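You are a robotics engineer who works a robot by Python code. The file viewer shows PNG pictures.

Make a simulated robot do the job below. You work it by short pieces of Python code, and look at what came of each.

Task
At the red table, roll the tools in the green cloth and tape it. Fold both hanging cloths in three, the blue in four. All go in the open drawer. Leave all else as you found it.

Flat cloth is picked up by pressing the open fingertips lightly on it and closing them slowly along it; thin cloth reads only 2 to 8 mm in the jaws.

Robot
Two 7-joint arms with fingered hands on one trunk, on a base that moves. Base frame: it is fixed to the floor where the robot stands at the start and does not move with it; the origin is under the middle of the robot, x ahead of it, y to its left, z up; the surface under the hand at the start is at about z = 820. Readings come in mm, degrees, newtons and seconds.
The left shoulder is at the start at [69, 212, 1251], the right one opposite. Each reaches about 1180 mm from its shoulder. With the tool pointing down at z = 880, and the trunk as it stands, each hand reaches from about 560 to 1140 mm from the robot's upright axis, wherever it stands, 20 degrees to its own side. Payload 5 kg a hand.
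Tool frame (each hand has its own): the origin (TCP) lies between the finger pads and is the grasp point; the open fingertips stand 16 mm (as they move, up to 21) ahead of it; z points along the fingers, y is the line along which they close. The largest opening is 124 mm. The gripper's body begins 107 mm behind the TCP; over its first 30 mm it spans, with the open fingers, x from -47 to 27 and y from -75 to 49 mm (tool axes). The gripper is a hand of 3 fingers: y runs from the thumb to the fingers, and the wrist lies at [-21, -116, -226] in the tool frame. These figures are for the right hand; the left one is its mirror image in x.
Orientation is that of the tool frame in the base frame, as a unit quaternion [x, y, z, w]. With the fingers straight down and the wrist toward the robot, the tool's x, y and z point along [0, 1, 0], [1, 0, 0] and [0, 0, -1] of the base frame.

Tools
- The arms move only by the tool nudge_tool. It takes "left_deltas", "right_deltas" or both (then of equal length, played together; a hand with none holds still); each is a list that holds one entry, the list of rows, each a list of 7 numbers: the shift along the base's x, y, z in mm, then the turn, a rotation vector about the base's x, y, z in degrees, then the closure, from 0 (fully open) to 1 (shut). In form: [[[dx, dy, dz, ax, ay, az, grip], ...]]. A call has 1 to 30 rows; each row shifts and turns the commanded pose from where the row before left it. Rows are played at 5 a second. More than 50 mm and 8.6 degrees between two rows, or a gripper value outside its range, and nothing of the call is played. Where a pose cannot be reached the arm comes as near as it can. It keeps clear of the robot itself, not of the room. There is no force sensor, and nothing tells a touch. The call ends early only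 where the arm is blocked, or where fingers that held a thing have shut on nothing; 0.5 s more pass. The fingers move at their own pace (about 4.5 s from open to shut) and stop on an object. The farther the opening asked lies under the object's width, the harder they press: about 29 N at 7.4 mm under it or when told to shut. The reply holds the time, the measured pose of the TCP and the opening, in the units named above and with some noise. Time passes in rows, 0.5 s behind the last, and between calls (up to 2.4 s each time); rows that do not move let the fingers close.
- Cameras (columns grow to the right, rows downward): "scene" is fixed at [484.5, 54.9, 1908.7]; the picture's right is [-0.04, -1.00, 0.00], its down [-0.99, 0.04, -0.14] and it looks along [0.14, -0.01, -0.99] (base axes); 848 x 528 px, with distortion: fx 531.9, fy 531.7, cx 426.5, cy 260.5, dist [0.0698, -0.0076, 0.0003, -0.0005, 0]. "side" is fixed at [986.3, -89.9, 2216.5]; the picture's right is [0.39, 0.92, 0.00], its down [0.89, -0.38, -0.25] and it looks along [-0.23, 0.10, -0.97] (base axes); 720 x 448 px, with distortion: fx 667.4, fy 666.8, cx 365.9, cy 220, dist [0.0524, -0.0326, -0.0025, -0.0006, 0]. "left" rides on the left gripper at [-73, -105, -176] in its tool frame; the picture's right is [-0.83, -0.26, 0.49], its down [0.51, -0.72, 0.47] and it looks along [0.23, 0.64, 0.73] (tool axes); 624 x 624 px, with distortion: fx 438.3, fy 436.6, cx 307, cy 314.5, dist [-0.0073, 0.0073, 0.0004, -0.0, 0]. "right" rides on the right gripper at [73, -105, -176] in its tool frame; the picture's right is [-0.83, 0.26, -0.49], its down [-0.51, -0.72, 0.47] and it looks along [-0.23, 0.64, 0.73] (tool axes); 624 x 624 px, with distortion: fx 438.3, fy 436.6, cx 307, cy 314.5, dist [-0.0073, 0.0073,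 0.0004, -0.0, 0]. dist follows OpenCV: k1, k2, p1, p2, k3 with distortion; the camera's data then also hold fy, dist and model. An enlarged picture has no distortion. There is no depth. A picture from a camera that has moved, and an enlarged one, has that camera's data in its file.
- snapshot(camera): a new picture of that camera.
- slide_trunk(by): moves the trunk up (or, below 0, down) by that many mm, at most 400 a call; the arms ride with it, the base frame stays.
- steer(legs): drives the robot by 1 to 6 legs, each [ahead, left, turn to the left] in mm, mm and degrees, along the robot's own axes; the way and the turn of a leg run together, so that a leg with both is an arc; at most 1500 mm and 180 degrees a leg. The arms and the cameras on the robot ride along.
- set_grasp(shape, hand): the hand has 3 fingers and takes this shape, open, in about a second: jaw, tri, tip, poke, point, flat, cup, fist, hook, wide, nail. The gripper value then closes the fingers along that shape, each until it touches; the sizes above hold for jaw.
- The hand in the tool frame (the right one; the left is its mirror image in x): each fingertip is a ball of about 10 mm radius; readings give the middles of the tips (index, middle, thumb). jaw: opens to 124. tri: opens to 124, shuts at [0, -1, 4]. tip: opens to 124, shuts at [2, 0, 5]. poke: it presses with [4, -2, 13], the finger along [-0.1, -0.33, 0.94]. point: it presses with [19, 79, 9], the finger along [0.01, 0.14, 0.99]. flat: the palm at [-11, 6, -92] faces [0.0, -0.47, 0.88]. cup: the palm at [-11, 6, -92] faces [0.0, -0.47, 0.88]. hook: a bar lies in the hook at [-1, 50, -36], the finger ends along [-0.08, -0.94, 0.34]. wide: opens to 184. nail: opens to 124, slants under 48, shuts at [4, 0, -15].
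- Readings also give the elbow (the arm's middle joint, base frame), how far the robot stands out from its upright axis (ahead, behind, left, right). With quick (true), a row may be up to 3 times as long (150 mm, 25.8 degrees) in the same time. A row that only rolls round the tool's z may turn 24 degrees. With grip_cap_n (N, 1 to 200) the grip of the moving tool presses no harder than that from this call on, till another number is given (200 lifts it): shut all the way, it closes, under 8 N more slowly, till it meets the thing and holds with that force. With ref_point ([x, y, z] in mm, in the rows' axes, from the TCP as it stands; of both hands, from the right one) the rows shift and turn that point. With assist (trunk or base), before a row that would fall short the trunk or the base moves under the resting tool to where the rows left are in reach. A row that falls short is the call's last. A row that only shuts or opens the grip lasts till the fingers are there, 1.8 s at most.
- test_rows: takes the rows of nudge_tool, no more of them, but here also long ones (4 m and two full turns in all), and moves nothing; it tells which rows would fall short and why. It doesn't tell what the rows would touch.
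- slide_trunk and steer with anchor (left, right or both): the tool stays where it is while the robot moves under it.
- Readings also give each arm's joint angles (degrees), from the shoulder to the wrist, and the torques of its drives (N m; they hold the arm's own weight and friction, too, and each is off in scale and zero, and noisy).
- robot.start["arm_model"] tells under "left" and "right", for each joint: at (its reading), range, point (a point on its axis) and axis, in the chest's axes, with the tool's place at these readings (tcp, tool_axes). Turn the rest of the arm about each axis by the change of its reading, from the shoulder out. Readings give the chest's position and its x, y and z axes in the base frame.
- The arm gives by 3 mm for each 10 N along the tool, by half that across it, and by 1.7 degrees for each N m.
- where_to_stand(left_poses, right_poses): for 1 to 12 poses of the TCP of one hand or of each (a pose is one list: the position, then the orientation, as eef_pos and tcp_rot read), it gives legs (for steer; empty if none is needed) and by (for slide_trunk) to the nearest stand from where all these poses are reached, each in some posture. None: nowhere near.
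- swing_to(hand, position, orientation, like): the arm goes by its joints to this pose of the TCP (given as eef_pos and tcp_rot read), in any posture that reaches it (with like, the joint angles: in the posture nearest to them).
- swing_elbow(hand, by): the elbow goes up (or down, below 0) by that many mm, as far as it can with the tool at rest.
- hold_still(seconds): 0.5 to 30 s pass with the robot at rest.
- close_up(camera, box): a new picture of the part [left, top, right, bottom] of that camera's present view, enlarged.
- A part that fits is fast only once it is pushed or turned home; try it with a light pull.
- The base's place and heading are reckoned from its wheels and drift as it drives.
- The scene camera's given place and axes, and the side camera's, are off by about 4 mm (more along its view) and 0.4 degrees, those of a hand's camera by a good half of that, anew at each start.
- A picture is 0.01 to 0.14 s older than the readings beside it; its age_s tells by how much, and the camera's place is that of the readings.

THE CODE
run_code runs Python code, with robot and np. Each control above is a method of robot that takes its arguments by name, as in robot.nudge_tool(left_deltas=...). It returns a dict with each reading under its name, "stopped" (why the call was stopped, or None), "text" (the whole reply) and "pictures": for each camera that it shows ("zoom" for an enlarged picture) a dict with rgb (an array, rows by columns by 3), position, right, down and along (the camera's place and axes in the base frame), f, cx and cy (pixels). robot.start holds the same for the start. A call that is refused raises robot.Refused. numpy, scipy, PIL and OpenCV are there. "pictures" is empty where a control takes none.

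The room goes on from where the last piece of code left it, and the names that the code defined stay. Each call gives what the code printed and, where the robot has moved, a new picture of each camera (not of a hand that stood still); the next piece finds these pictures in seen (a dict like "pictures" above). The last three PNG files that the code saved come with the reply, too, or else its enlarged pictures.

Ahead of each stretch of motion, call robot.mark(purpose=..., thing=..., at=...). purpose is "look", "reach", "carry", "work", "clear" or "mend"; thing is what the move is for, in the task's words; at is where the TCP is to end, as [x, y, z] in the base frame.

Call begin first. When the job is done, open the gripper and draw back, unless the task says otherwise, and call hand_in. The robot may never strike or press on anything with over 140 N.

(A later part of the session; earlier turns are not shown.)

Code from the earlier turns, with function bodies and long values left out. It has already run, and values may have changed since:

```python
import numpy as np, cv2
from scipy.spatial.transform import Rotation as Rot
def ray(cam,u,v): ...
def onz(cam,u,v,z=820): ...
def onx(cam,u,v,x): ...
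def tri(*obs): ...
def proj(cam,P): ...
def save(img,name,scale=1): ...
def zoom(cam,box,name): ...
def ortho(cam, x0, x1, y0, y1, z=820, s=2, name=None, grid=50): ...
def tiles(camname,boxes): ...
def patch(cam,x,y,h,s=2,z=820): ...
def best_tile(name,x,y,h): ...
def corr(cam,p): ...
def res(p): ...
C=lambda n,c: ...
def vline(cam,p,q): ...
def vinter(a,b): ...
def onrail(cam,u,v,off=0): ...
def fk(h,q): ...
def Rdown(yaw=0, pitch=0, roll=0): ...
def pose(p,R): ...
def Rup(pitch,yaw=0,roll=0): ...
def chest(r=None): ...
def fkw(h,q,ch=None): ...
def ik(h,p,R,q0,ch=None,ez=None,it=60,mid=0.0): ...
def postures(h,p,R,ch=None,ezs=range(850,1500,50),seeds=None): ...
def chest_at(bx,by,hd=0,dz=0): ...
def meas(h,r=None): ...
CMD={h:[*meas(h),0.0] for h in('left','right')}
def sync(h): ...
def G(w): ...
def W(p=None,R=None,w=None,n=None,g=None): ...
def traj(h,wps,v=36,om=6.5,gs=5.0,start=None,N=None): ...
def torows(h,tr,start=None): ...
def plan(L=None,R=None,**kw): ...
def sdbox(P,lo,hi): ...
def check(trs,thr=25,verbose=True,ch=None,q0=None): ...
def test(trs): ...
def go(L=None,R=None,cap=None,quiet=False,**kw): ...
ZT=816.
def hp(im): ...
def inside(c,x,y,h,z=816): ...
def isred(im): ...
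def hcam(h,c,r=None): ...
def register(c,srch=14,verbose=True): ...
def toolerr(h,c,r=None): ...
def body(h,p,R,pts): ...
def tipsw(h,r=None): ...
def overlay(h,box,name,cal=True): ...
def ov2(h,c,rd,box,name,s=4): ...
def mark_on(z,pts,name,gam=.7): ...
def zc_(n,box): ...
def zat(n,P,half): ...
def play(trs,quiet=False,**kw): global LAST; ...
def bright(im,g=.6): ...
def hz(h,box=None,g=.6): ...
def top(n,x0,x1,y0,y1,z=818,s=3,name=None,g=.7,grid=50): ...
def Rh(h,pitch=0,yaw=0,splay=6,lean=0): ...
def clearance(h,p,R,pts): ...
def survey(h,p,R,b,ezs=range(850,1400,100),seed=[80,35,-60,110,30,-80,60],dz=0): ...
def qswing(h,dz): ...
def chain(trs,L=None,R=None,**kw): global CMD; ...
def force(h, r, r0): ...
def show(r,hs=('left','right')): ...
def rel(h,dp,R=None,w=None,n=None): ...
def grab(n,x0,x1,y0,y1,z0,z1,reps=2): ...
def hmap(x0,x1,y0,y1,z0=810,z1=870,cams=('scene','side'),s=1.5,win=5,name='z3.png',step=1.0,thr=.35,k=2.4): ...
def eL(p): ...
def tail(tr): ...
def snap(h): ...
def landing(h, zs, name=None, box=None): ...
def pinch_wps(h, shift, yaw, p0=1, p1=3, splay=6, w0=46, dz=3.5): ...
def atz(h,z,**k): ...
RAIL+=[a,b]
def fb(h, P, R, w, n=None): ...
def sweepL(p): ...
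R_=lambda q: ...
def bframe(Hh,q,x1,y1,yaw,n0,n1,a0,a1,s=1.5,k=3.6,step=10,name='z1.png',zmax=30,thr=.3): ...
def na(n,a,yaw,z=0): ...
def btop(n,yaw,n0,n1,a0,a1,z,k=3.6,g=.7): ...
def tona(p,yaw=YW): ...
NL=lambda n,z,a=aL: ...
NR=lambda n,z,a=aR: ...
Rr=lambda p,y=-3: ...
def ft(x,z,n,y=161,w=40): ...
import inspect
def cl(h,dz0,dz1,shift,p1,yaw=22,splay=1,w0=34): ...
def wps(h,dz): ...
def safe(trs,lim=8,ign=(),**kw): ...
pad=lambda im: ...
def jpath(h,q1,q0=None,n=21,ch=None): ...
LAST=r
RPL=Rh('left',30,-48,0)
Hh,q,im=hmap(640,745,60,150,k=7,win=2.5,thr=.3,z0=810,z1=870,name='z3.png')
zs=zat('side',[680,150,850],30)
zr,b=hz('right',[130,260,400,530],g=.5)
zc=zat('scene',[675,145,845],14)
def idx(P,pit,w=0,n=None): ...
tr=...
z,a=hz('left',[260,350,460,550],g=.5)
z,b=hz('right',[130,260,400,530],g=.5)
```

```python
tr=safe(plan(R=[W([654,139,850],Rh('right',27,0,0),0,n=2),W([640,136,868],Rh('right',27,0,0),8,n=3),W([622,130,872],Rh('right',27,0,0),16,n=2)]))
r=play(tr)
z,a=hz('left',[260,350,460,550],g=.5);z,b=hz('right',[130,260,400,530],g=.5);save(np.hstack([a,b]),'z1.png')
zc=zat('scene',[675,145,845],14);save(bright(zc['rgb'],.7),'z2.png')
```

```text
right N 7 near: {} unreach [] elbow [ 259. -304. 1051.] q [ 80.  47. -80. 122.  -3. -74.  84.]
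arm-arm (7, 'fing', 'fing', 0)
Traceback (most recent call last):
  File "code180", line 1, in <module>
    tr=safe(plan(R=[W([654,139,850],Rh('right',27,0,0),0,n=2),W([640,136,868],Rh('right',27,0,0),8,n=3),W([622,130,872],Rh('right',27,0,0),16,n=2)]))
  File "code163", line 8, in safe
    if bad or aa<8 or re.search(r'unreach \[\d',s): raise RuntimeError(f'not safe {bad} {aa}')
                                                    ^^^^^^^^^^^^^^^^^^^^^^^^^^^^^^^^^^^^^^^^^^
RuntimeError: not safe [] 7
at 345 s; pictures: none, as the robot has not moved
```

```python
tr=plan(R=[W([653,139,849],Rh('right',27,0,0),0,n=2),W([640,136,868],Rh('right',27,0,0),8,n=3),W([622,130,872],Rh('right',27,0,0),16,n=2)])
r=play(tr)
z,a=hz('left',[260,350,460,550],g=.5);z,b=hz('right',[130,260,400,530],g=.5);save(np.hstack([a,b]),'z1.png')
zc=zat('scene',[675,145,845],14);save(bright(zc['rgb'],.7),'z2.png')
```

```text
right t 347.3 p [623.2 128.7 873.1] err [ 1.2 -1.3  1.1] rerr [-0.1 -0.2  0.1] w 15.1 elbow [ 260. -305. 1049.]
    q [80, 47, -80, 122, -3, -74, 84] tips [[8.0, 17.7, 4.6], [-14.5, 18.0, 4.4], [0.0, -18.6, 4.7]] tq [27.75, 8.9, 13.73, 9.66, -1.7, 0.41, 0.14]
at 347 s; pictures: scene, right, side, z1.png, z2.png
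```

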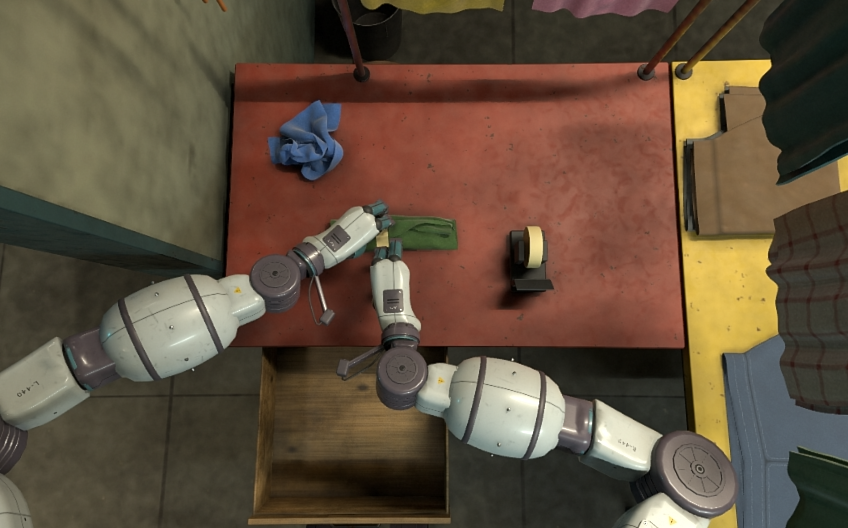

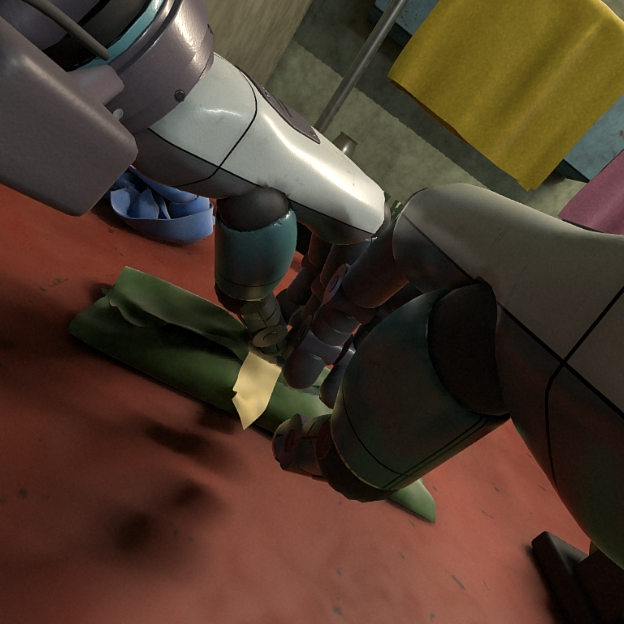

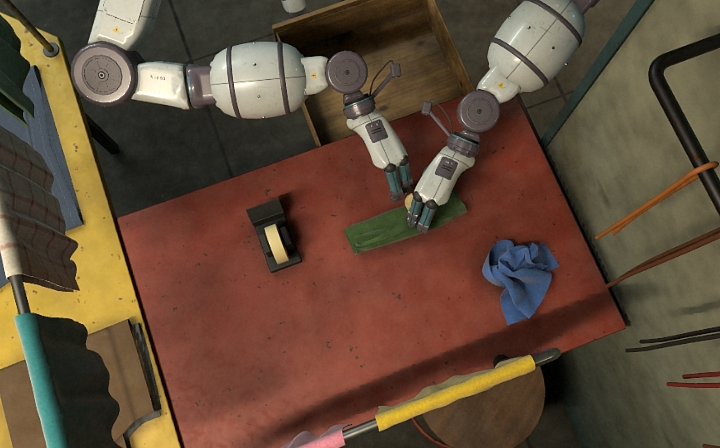

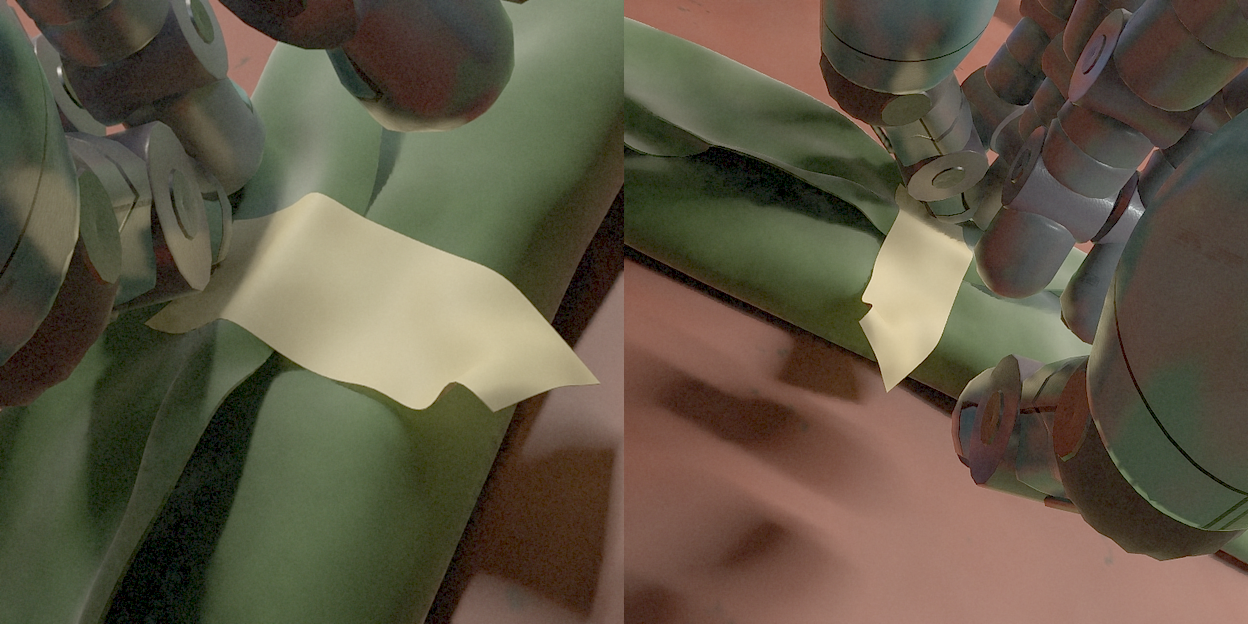

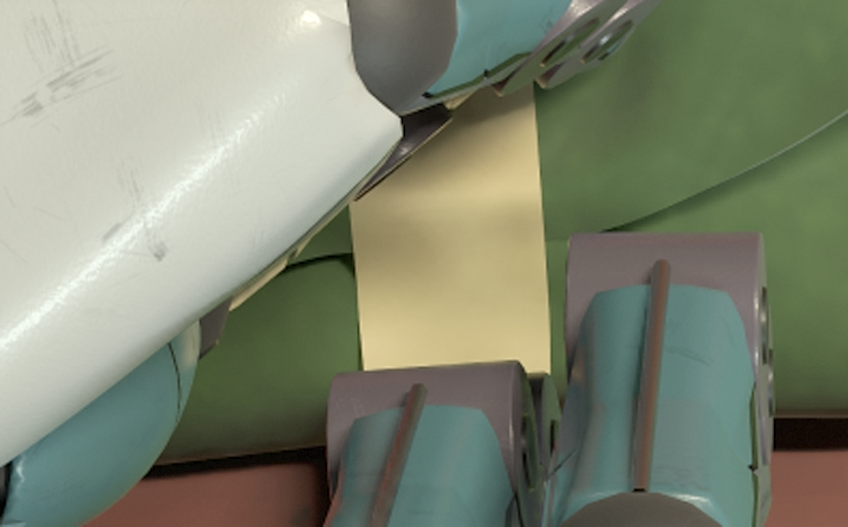

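```python
zl,a=hz('left',[260,350,460,550],g=.5);zr,b=hz('right',[130,260,400,530],g=.5)
zl2=dict(zl);zl2['position']=np.array(zl['position'])-np.array([0,10.5-3.6,0])
for ul,ur in[((494,411),(236,321)),((599,383),(265,391)),((422,409),(237,299)),((500,270),(314,346)),((275,354),(258,238)),((317,193),(349,252))]:
    print(tri((zl2,*ul),(zr,*ur)))
Hh,q,im=hmap(640,745,60,150,k=7,win=2.5,thr=.3,z0=810,z1=870,name=None)
a=btop('scene',0,630,750,-260,10,835,k=3.6); b=btop('side',0,630,750,-260,10,835,k=3.6)
save(np.vstack([a,b]),'z2.png')
```

```text
(array([645. , 157.7, 835.8]), [4.1, 4.1])
(array([647.4, 140.7, 819.4]), [4.4, 4.4])
(array([658.5, 157.6, 832.1]), [4.0, 4.0])
(array([663.2, 132.1, 827.4]), [3.8, 3.8])
(array([684.2, 156.9, 835.1]), [3.6, 3.6])
(array([689.6, 132.2, 841.4]), [4.3, 4.3])
at 347 s; pictures: z2.png
```

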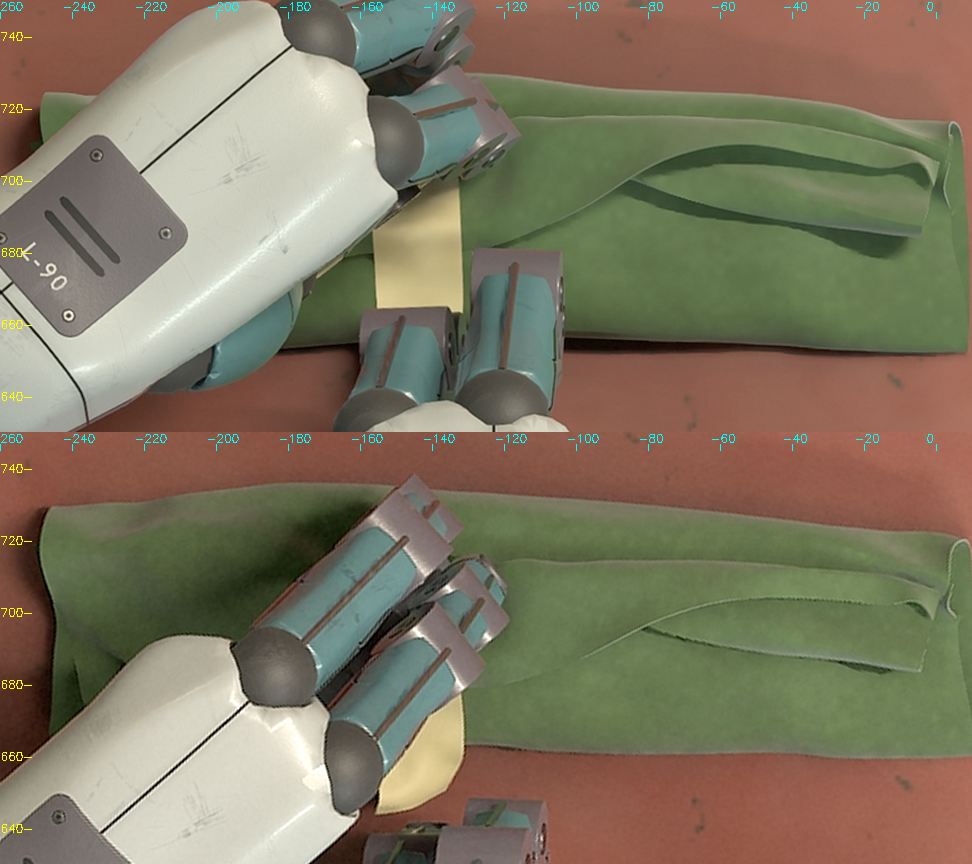

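```python
for bx in(-96,-160,-220):
    for p,R,nm in[([390,246,682],Rh('right',0,0,0),'roll'),([390,246,682],Rh('right',0,-2,0,lean=0),'roll2'),([390,246,880],Rh('right',0,0,0),'above')][::2]:
        print(bx,nm)
        for o in survey('right',p,R,(bx,228.6),ezs=range(900,1250,100),seed=LAST['right_joint angles']):print('    ',o)
```

```text
-96 roll
     ([210, -214, 900], -90, {'table': 21})
     ([320, -206, 1000], -88, {'table': 21})
     ([399, -154, 1100], -84, {'table': 21})
     ([448, -59, 1200], -77, {'table': 21})
-96 above
     ([248, -167, 900], -114, {})
     ([322, -203, 1000], -109, {})
     ([374, -207, 1100], -102, {})
     ([409, -187, 1200], -94, {})
-160 roll
     ([156, -202, 900], -86, {'table': 21})
     ([255, -208, 1000], -83, {'table': 21})
     ([328, -171, 1100], -78, {'table': 21})
     ([378, -92, 1200], -71, {'table': 21})
-160 above
     ([189, -159, 900], -109, {})
     ([257, -205, 1000], -103, {})
     ([304, -217, 1100], -96, {})
     ([336, -204, 1200], -88, {})
-220 roll
     ([110, -187, 900], -82, {'table': 21})
     ([199, -202, 1000], -78, {'table': 21})
     ([267, -174, 1100], -73, {'table': 21})
     ([314, -106, 1200], -65, {'table': 21})
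-220 above
     ([138, -144, 900], -105, {})
     ([200, -199, 1000], -99, {})
     ([244, -217, 1100], -92, {})
     ([274, -208, 1200], -83, {})
at 347 s; pictures: none, as the robot has not moved
```

```python
print(LAST['stands out'],LAST['chest position'])
R0r=Rh('right',0,0,0)
def rows_to(h,poses):
    p,R,g=CMD[h];out=[]
    for P,Q in poses:
        out.append([*(np.array(P)-p),*np.degrees(Rot.from_matrix(Q@R.T).as_rotvec()),g]);p=np.array(P,float);R=Q
    return [[list(map(float,o)) for o in out]]
t=robot.test_rows(right_deltas=rows_to('right',[([690,148,900],R0r),([520,220,900],Rh('right',8,0,0)),([385,246,870],Rh('right',6,0,0)),([390,246,682],R0r)]));print(t['text'][:900])
```

```text
[850.0, 260.0, 540.0, 620.0] [-48.0, 230.5, 1261.1]
every row is in reach
right fingertips at the last pose, as now bent (base frame): [[409.0, 253.0, 678.0], [409.0, 230.0, 678.0], [372.0, 245.0, 679.0]]
at 347 s; pictures: scene, side
```

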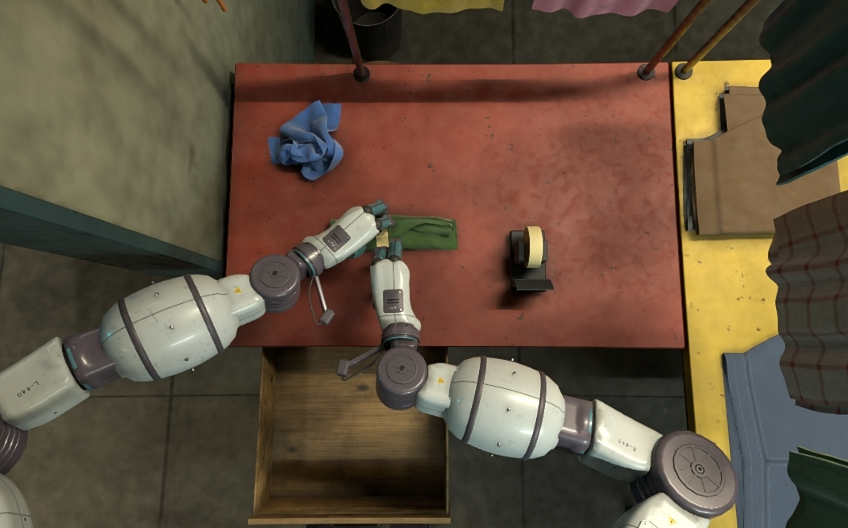

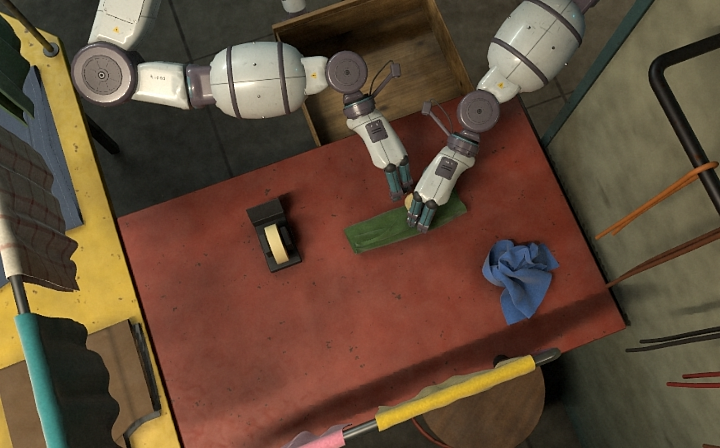

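```python
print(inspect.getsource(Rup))
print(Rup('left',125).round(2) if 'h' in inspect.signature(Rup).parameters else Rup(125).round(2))
print(list(RAIL.keys()) if isinstance(RAIL,dict) else type(RAIL))
a=top('side',960,1100,-400,200,z=1060,s=2,g=.7);print(a.shape)
b=top('scene',960,1100,-400,200,z=1060,s=2,g=.7)
save(np.vstack([a,b]),'z1.png')
```

```text
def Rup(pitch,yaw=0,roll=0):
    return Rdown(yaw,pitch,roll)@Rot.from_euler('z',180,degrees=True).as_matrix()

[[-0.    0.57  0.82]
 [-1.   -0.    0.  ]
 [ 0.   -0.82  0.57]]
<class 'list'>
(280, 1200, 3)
at 347 s; pictures: z1.png
```

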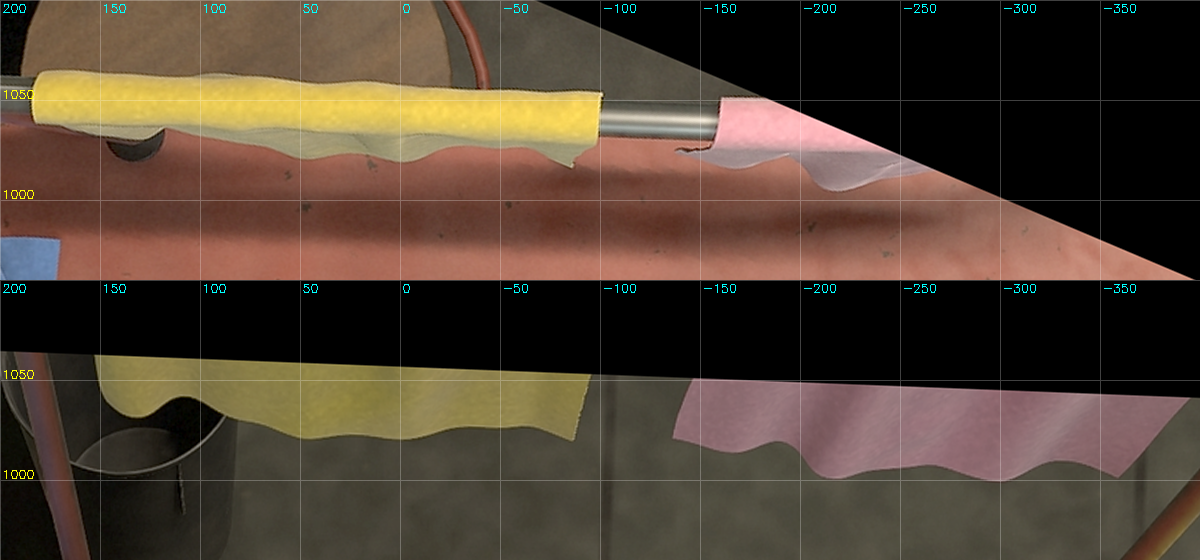

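```python
robot.mark(purpose='reach',thing='taped green roll',at=[697,148,830])
R0r=Rh('right',0,-2,0)
tr=safe(plan(L=[W(CMD['left'][0]+[0,2,16],RPL,0,n=2.5),W([690,250,920],Rh('left',34,-30,0),20,n=4),W([640,390,975],Rh('left',45,0,0),40,n=7)],
             R=[W([622,130,875],Rh('right',27,0,0),28,n=3),W([655,140,886],Rh('right',14,-1,0),56,n=5),W([694,148,876],R0r,82,n=5.5)]))
r=play(tr,grip_cap_n=200)
zr,b=landing('right',818,box=[100,220,440,560]);save(b,'z1.png')
zs=zat('side',[695,130,835],55);save(bright(zs['rgb'],.7),'z2.png')
```

```text
left N 14 near: {} unreach [] elbow [ 248.  818. 1144.] q [ 95.  56. -95. 127. -18. -73.  98.]
right N 14 near: {} unreach [] elbow [ 338. -242. 1090.] q [ 91.  37. -75. 102.  37. -77.  67.]
arm-arm (29, 'cam', 'cam', 5)
left t 350.6 p [639.3 390.2 975. ] err [-0.7  0.2  0. ] rerr [ 0.1 -0.1  0.1] w 39.8 elbow [ 250.  818. 1148.]
    q [96, 56, -96, 128, -18, -73, 99] tips [[-9.7, 30.3, 4.6], [15.2, 29.1, 4.9], [0.1, -30.6, 3.4]] tq [38.86, 5.67, 12.63, 5.23, -1.17, -0.15, -0.33]
right t 350.6 p [694.9 147.6 876.8] err [ 0.9 -0.4  0.8] rerr [ 0.2 -0.2  0.2] w 79.8 elbow [ 339. -243. 1093.]
    q [92, 37, -76, 102, 37, -77, 67] tips [[9.0, 49.2, 4.6], [-15.6, 50.7, 4.4], [-0.2, -51.4, 3.8]] tq [34.91, 4.52, 15.2, 7.43, -1.19, 0.81, 0.26]
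at 351 s; pictures: scene, right, left, side, z1.png, z2.png
```

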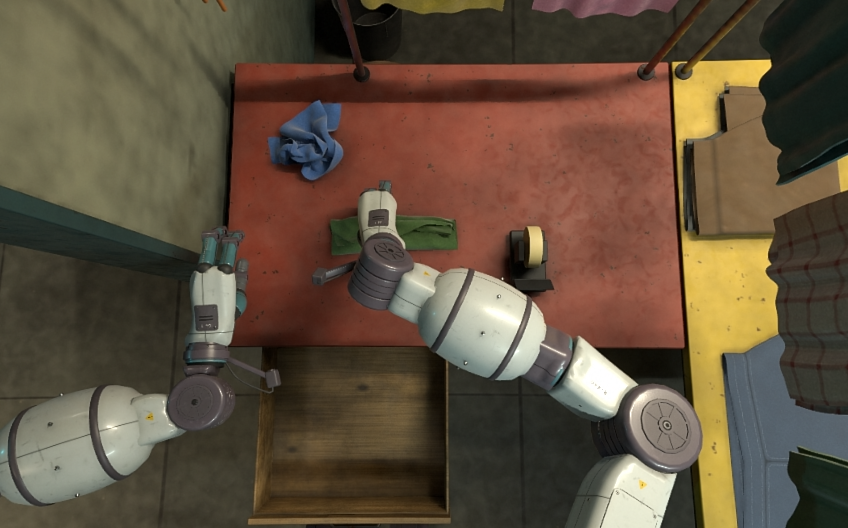

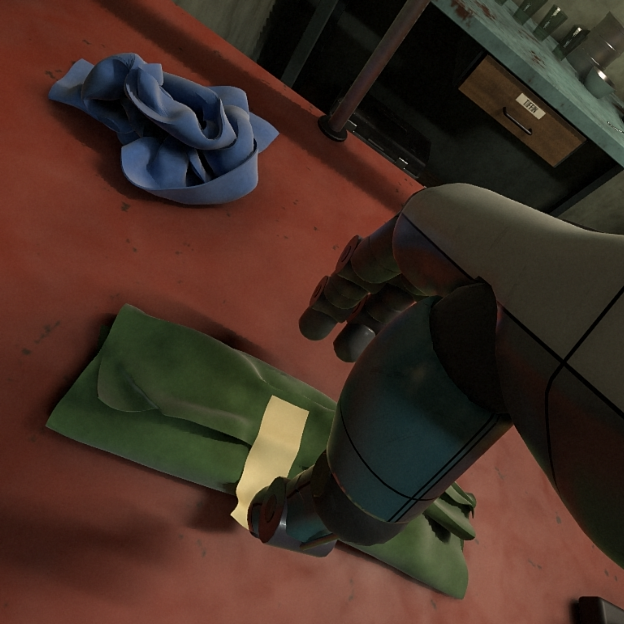

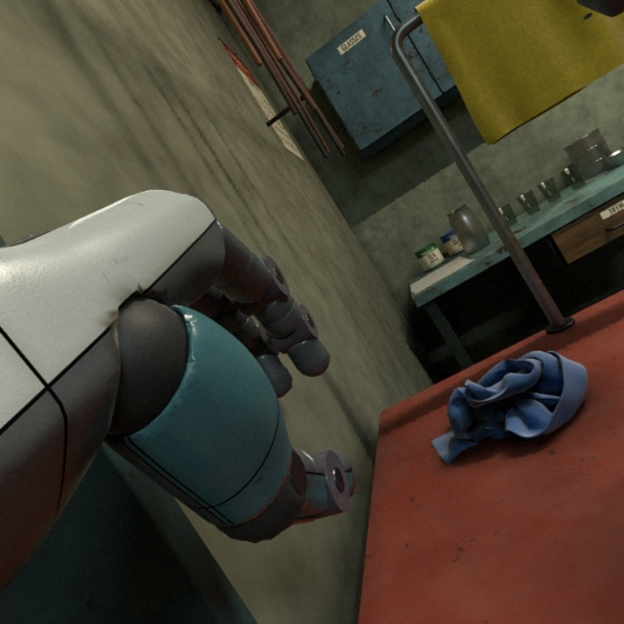

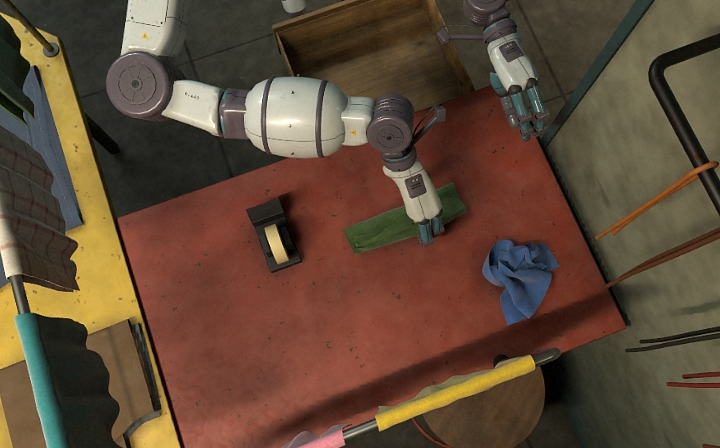

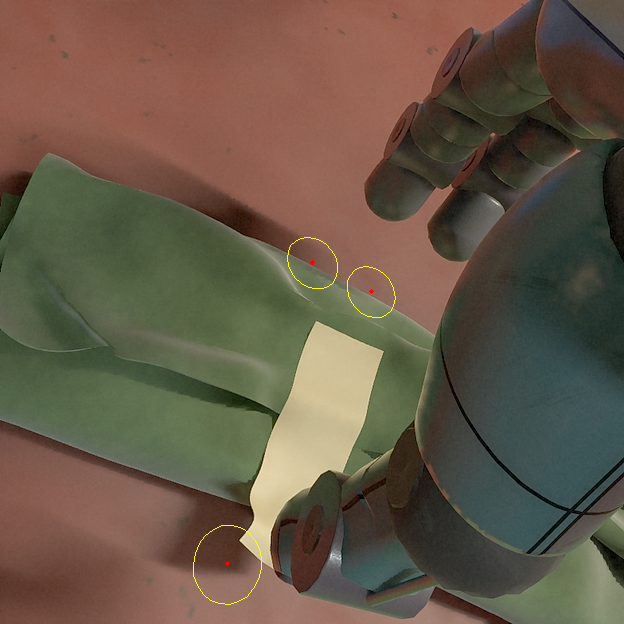

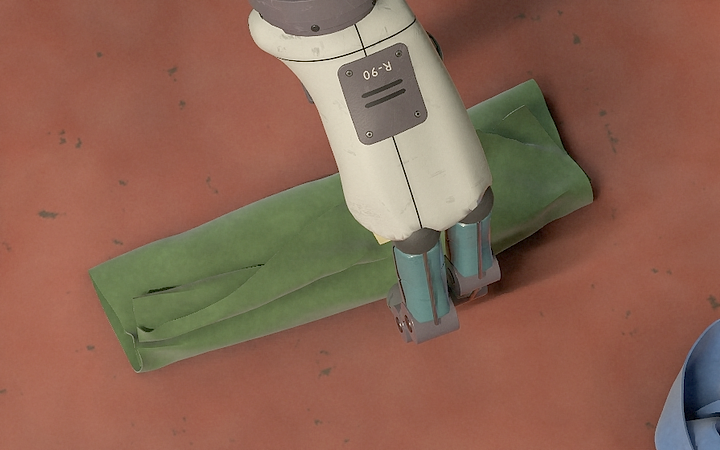

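```python
for u,zz in[((239,540),838),((239,540),832),((317,321),838),((383,351),838),((249,503),830),((180,479),822),((430,610),822),((250,238),828),((425,335),828)]:print(u,onz(zr,*u,zz).round(1))
print(tipsw('right').round(1))
```

```text
(239, 540) [645.2 154.3 838. ]
(239, 540) [646.7 152.4 832. ]
(317, 321) [712.8 152.9 838. ]
(383, 351) [714.  128.5 838. ]
(249, 503) [657.  152.5 830. ]
(180, 479) [658.  171.4 822. ]
(430, 610) [651.7  85.  822. ]
(250, 238) [734.8 181.  828. ]
(425, 335) [733.  110.1 828. ]
[[744.4 155.1 872.4]
 [745.1 130.4 872.5]
 [643.5 149.  872.9]]
at 351 s; pictures: none, as the robot has not moved
```

```python
tr=safe(plan(R=[W([695,140,852],R0r,82,n=2.5),W([695,140,833.5],R0r,82,n=3.5)]))
r=play(tr,grip_cap_n=7)
z,a=hz('right',[150,380,390,620],g=.5)
tr=safe(plan(R=[W([692,140,833],R0r,68,n=4),W([686,140,833],R0r,50,n=5),W(None,None,44,n=4)]))
r=play(tr)
z,b=hz('right',[90,260,430,600],g=.55);save(np.hstack([a,b]),'z1.png')
zs=zat('side',[695,130,835],55);save(bright(zs['rgb'],.7),'z2.png')
```

```text
right N 6 near: {} unreach [] elbow [ 331. -244. 1075.] q [ 89.  37. -77. 100.  35. -73.  67.]
arm-arm (121, 'palm', 'cam', 0)
right t 352.1 p [695.9 139.6 834.1] err [ 0.9 -0.4  0.6] rerr [ 0.2 -0.2  0.2] w 80.3 elbow [ 329. -244. 1072.]
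    q [88, 37, -76, 100, 34, -73, 67] tips [[8.5, 50.7, 4.4], [-15.6, 50.7, 4.4], [0.4, -51.9, 4.4]] tq [34.95, 4.99, 15.26, 7.37, -1.15, 0.83, 0.24]
right N 13 near: {} unreach [] elbow [ 326. -247. 1071.] q [ 88.  38. -76. 101.  34. -74.  68.]
arm-arm (129, 'palm', 'cam', 12)
right t 355.7 p [686.6 139.1 833.5] err [ 0.6 -0.9  0.5] rerr [ 0.2 -0.   0.2] w 42.1 elbow [ 325. -248. 1071.]
    q [88, 38, -76, 102, 34, -74, 67] tips [[8.7, 28.9, 4.6], [-15.1, 31.4, 4.2], [-0.1, -29.1, 3.2]] tq [34.1, 5.74, 14.59, 7.52, -1.32, 0.83, 0.25]
at 356 s; pictures: scene, right, side, z1.png, z2.png
```

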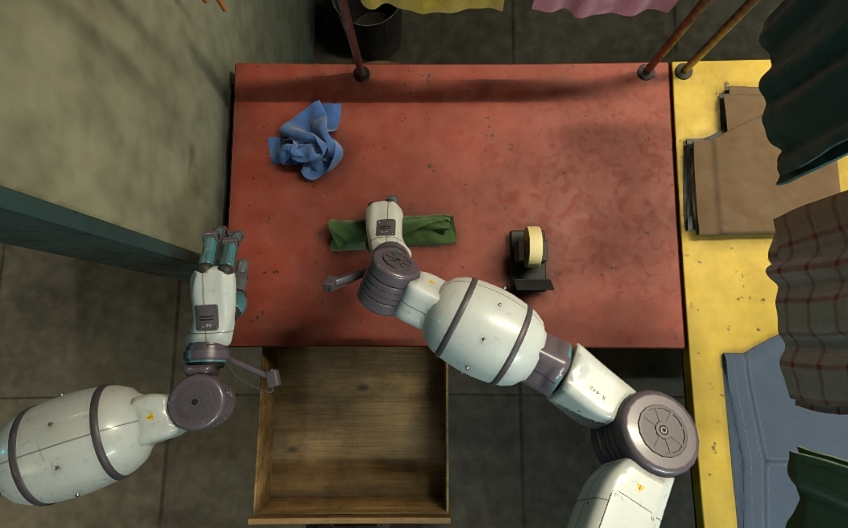

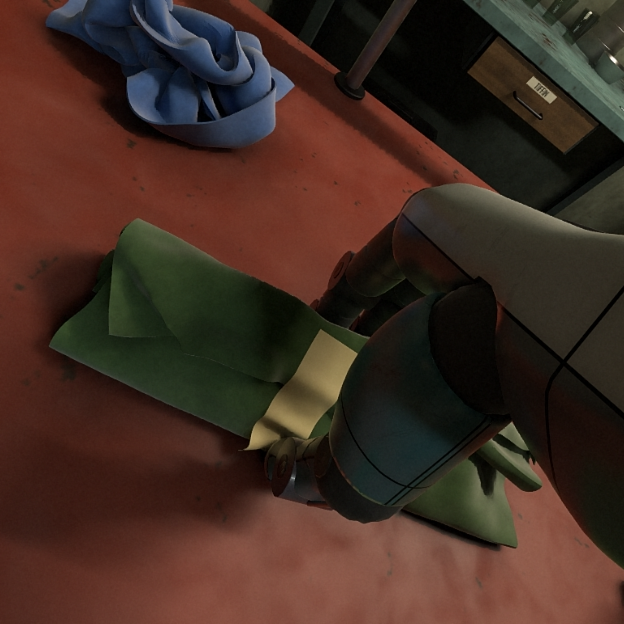

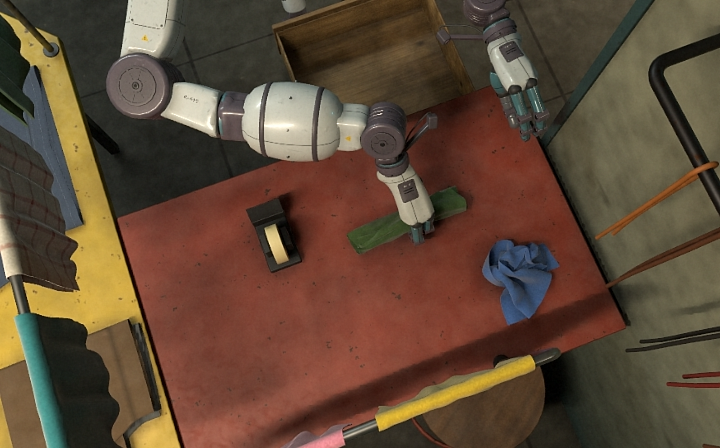

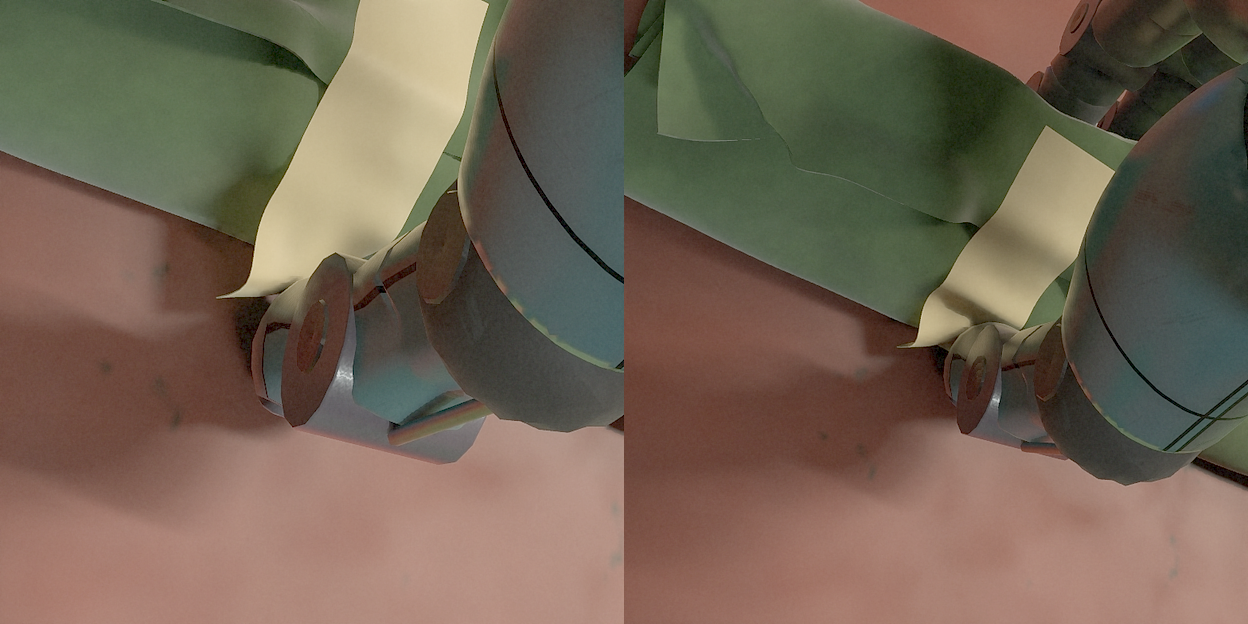

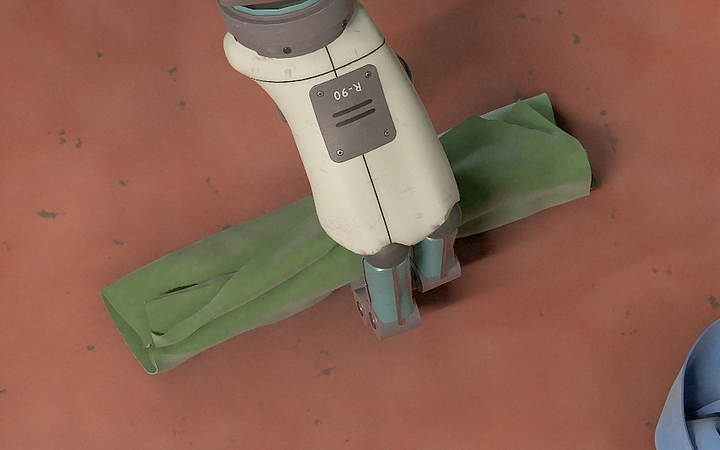

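```python
r=play(plan(R=[W(None,None,30,n=3),W(None,n=2)]))
robot.mark(purpose='carry',thing='taped green roll',at=[390,246,682])
tr=safe(plan(R=[W([686,140,842],R0r,n=3),W([684,141,868],R0r,n=4)]))
r=play(tr)
z,b=hz('right',[20,200,560,624],g=.55);save(b,'z1.png')
zs=zat('side',[690,130,860],55);save(bright(zs['rgb'],.7),'z2.png')
```

```text
right t 357.7 p [686.6 139.2 833.5] err [ 0.6 -0.8  0.5] rerr [ 0.2 -0.2  0.2] w 34.3 elbow [ 325. -248. 1071.]
    q [88, 38, -76, 102, 34, -74, 67] tips [[7.8, 23.0, 4.3], [-14.7, 25.9, 4.4], [-0.3, -22.8, 1.8]] tq [34.33, 5.31, 15.21, 7.94, -1.14, 0.75, 0.17]
right N 7 near: {} unreach [] elbow [ 330. -250. 1085.] q [ 90.  38. -75. 103.  36. -77.  67.]
arm-arm (122, 'palm', 'cam', 6)
right t 359.6 p [684.7 140.7 868.5] err [ 0.7 -0.3  0.5] rerr [ 0.2 -0.2  0.2] w 28.6 elbow [ 330. -251. 1086.]
    q [90, 38, -75, 103, 36, -76, 67] tips [[9.3, 23.8, 4.6], [-14.2, 25.3, 4.6], [0.0, -26.4, 4.3]] tq [33.43, 4.25, 15.14, 6.95, -0.91, 0.66, 0.06]
at 360 s; pictures: scene, right, side, z1.png, z2.png
```

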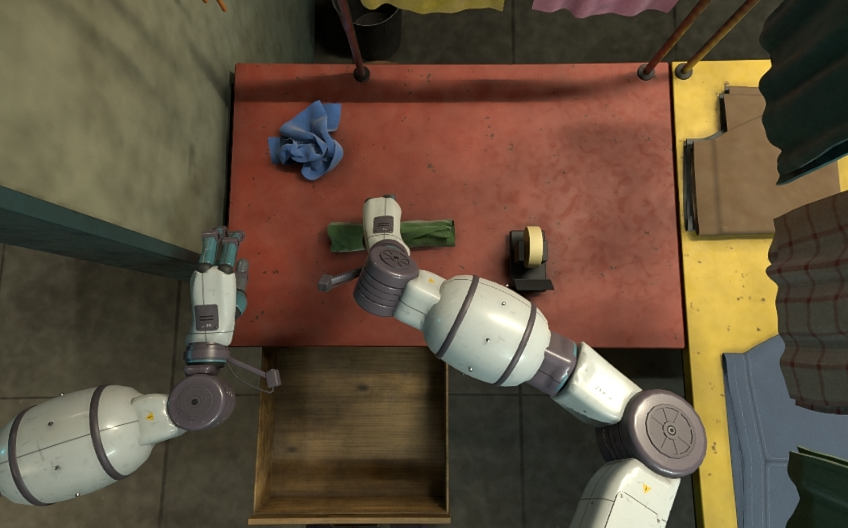

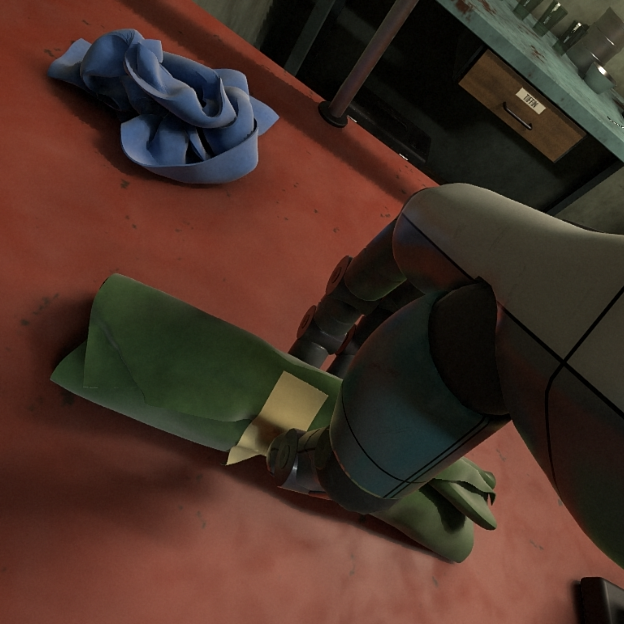

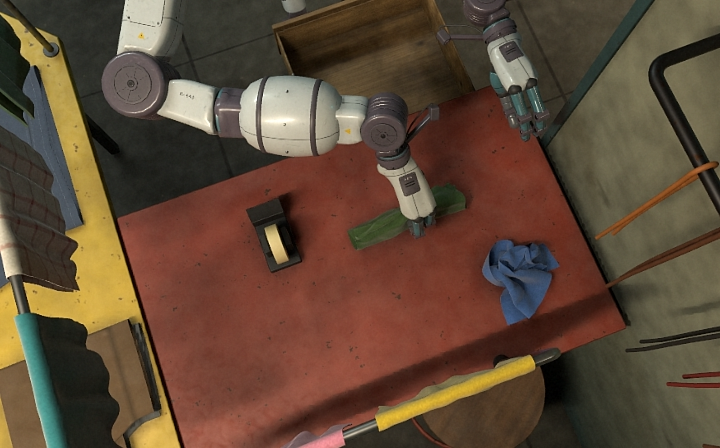

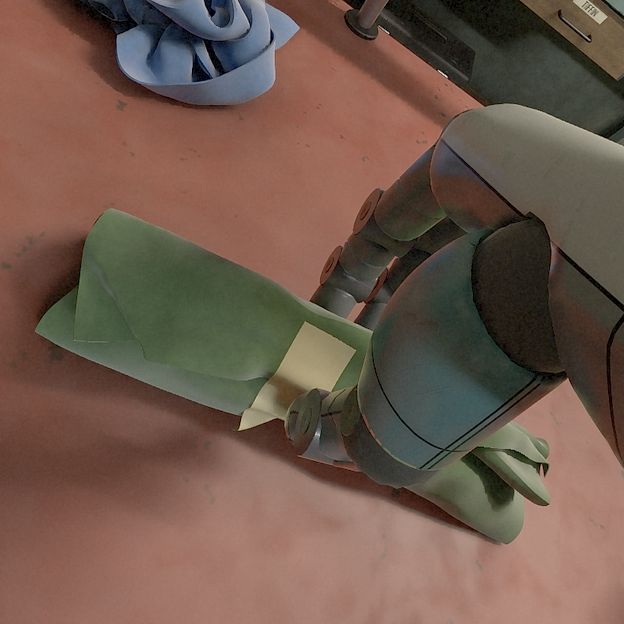

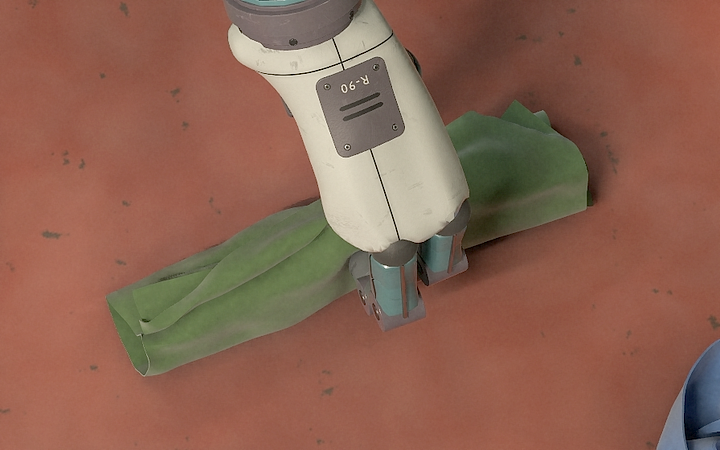

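```python
Hh,q,im=hmap(640,750,-20,270,k=3.6,win=2.5,thr=.3,z0=810,z1=875,name='z3.png')
a=btop('scene',0,630,750,-270,10,845,k=3.6); b=btop('side',0,630,750,-270,10,845,k=3.6)
save(np.vstack([a,b]),'z2.png')
z,b=hz('right',[170,330,370,530],g=.5);z,a=hz('right',[30,250,250,470],g=.5);save(np.hstack([a,b]),'z1.png')
```

```text
at 360 s; pictures: z3.png, z2.png, z1.png
```

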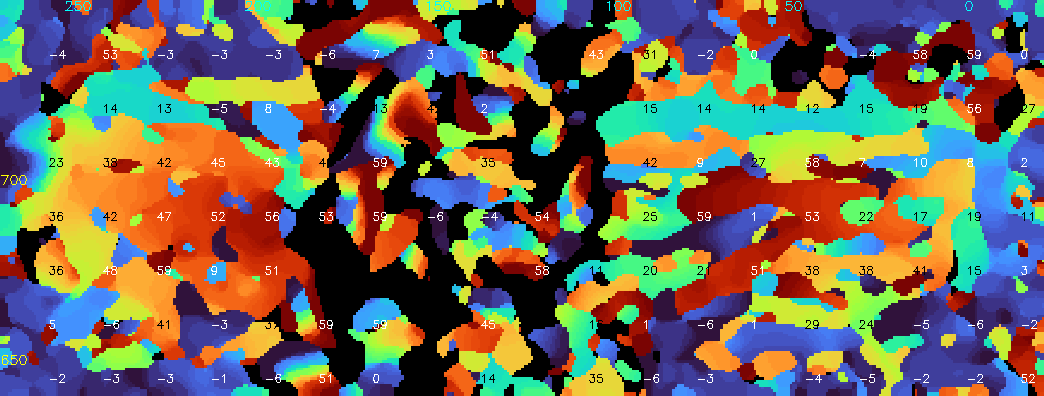

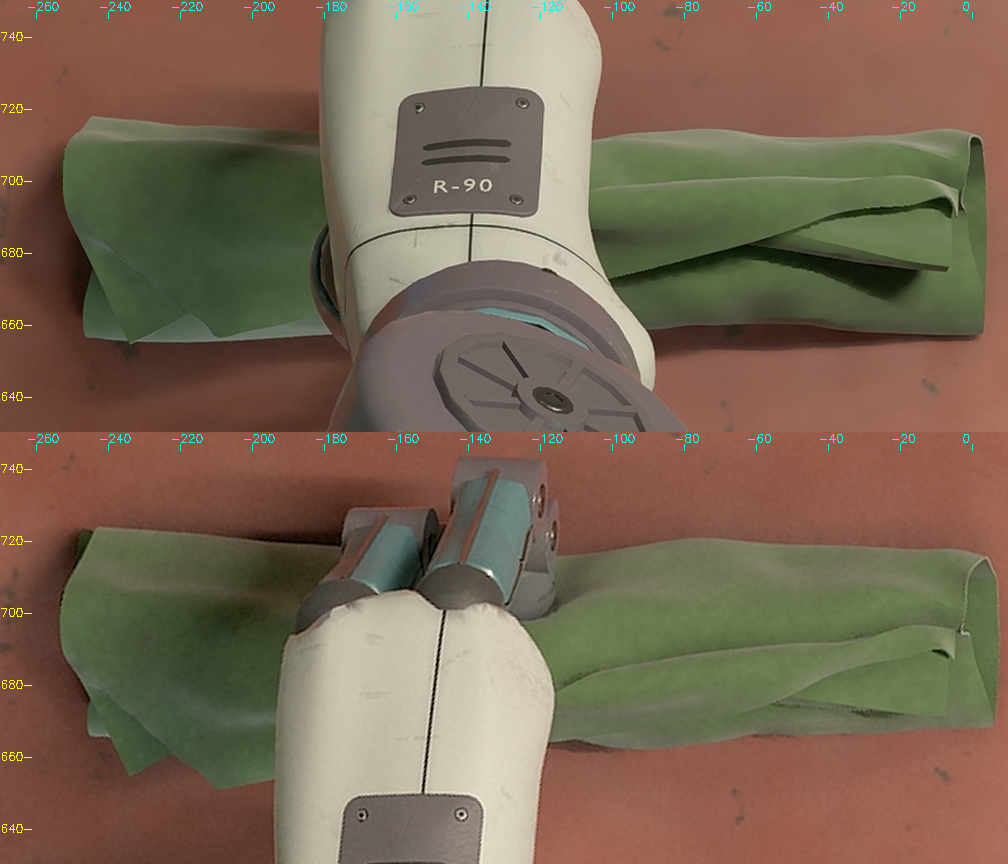

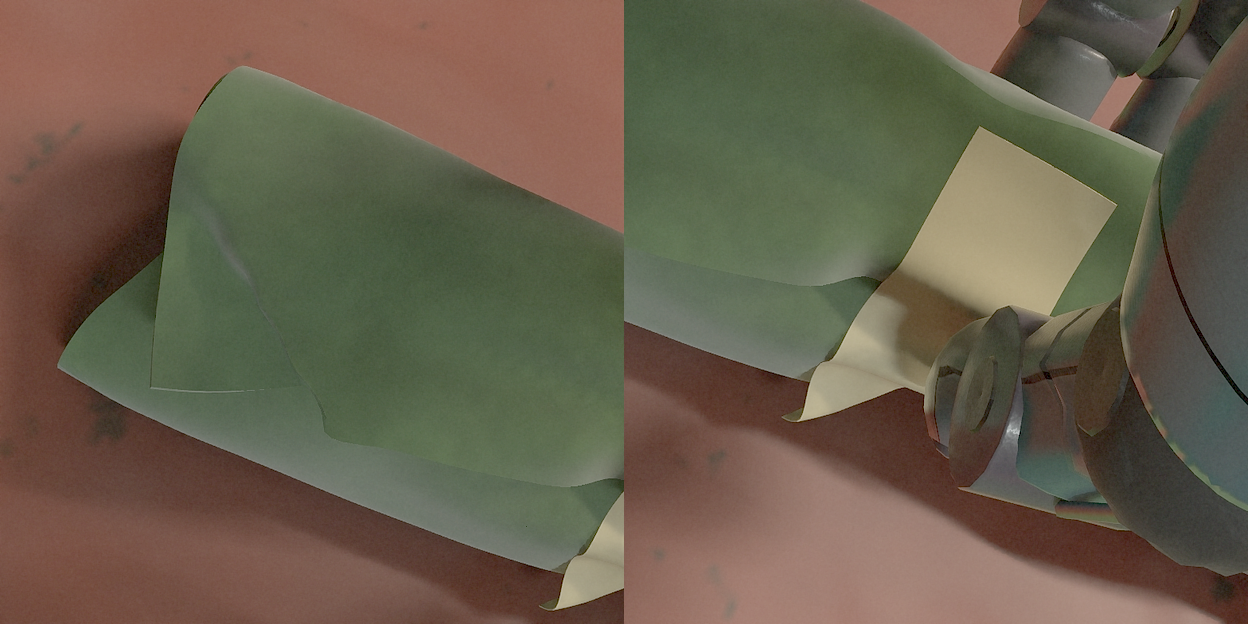

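```python
z,b=hz('right',[170,330,370,530],g=.5)
for u in[(158,417),(356,127),(492,205),(272,272)]:
    print(u,[onz(z,*u,zz).round(0).tolist() for zz in(830,845,860,875)])
z2,a=hz('right',[30,250,250,470],g=.5);zs=zat('side',[690,200,845],30);save(bright(zs['rgb'],.7),'z2.png')
zc=zat('scene',[690,215,845],20);save(bright(zc['rgb'],.7),'z1.png')
```

```text
(158, 417) [[655.0, 161.0, 830.0], [650.0, 164.0, 845.0], [645.0, 168.0, 860.0], [640.0, 172.0, 875.0]]
(356, 127) [[721.0, 144.0, 830.0], [711.0, 149.0, 845.0], [702.0, 154.0, 860.0], [692.0, 159.0, 875.0]]
(492, 205) [[720.0, 112.0, 830.0], [710.0, 119.0, 845.0], [700.0, 126.0, 860.0], [691.0, 133.0, 875.0]]
(272, 272) [[686.0, 151.0, 830.0], [679.0, 155.0, 845.0], [672.0, 159.0, 860.0], [664.0, 164.0, 875.0]]
at 360 s; pictures: z2.png, z1.png
```

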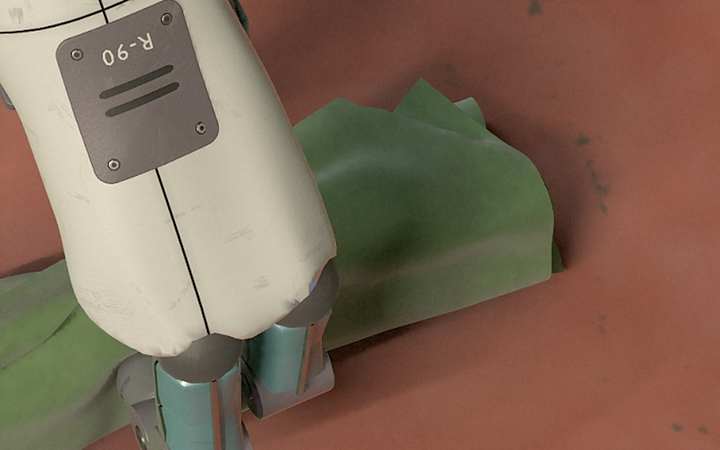

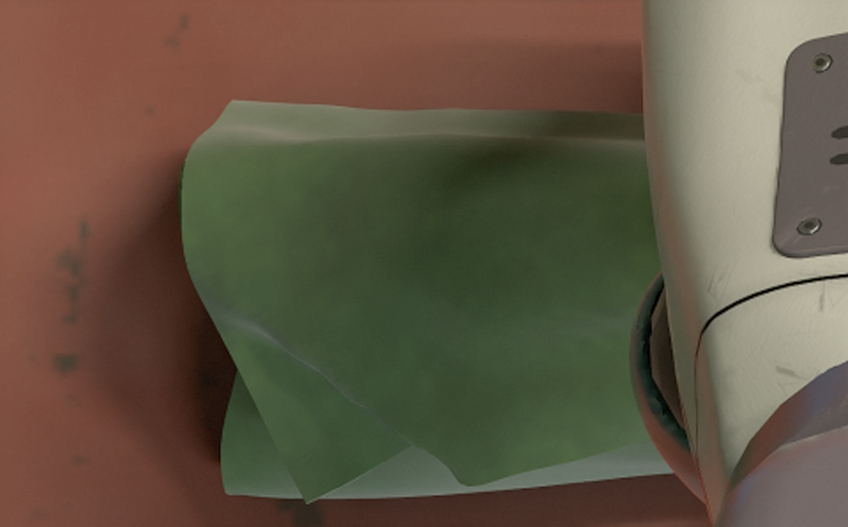

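```python
robot.mark(purpose='mend',thing='taped green roll: grip it anew',at=[686,160,833])
tr=safe(plan(R=[W([686,143,870],R0r,52,n=5),W([687,158,868],R0r,70,n=4),W([687,160,850],R0r,70,n=2),W([687,160,833],R0r,70,n=3)]))
r=play(tr,grip_cap_n=10)
z,a=hz('right',[90,260,430,600],g=.55)
r=play(plan(R=[W([686,160,833],R0r,36,n=7),W(None,None,0,n=7),W(None,n=2)]))
z,b=hz('right',[90,260,430,600],g=.55);save(np.hstack([a,b]),'z1.png')
```

```text
right N 14 near: {} unreach [] elbow [ 335. -233. 1068.] q [ 88.  36. -77. 101.  33. -75.  69.]
arm-arm (106, 'palm', 'cam', 9)
right t 364.0 p [688.2 158.9 833.7] err [ 1.2 -1.1  0.7] rerr [ 0.2 -0.2  0.2] w 68.1 elbow [ 335. -234. 1068.]
    q [88, 36, -77, 101, 34, -75, 68] tips [[8.6, 45.0, 4.8], [-16.3, 44.7, 4.8], [-0.1, -45.6, 3.7]] tq [34.0, 4.37, 14.92, 9.01, -1.07, 0.64, 0.26]
right t 368.0 p [686.7 158.8 833.7] err [ 0.7 -1.2  0.7] rerr [ 0.2 -0.2  0.2] w 22.4 elbow [ 334. -234. 1068.]
    q [88, 36, -77, 101, 33, -75, 68] tips [[7.8, 18.7, 3.4], [-14.7, 22.1, 3.6], [-1.0, -18.8, 3.2]] tq [34.08, 4.15, 14.48, 8.07, -1.09, 0.69, 0.09]
at 368 s; pictures: scene, right, side, z1.png
```

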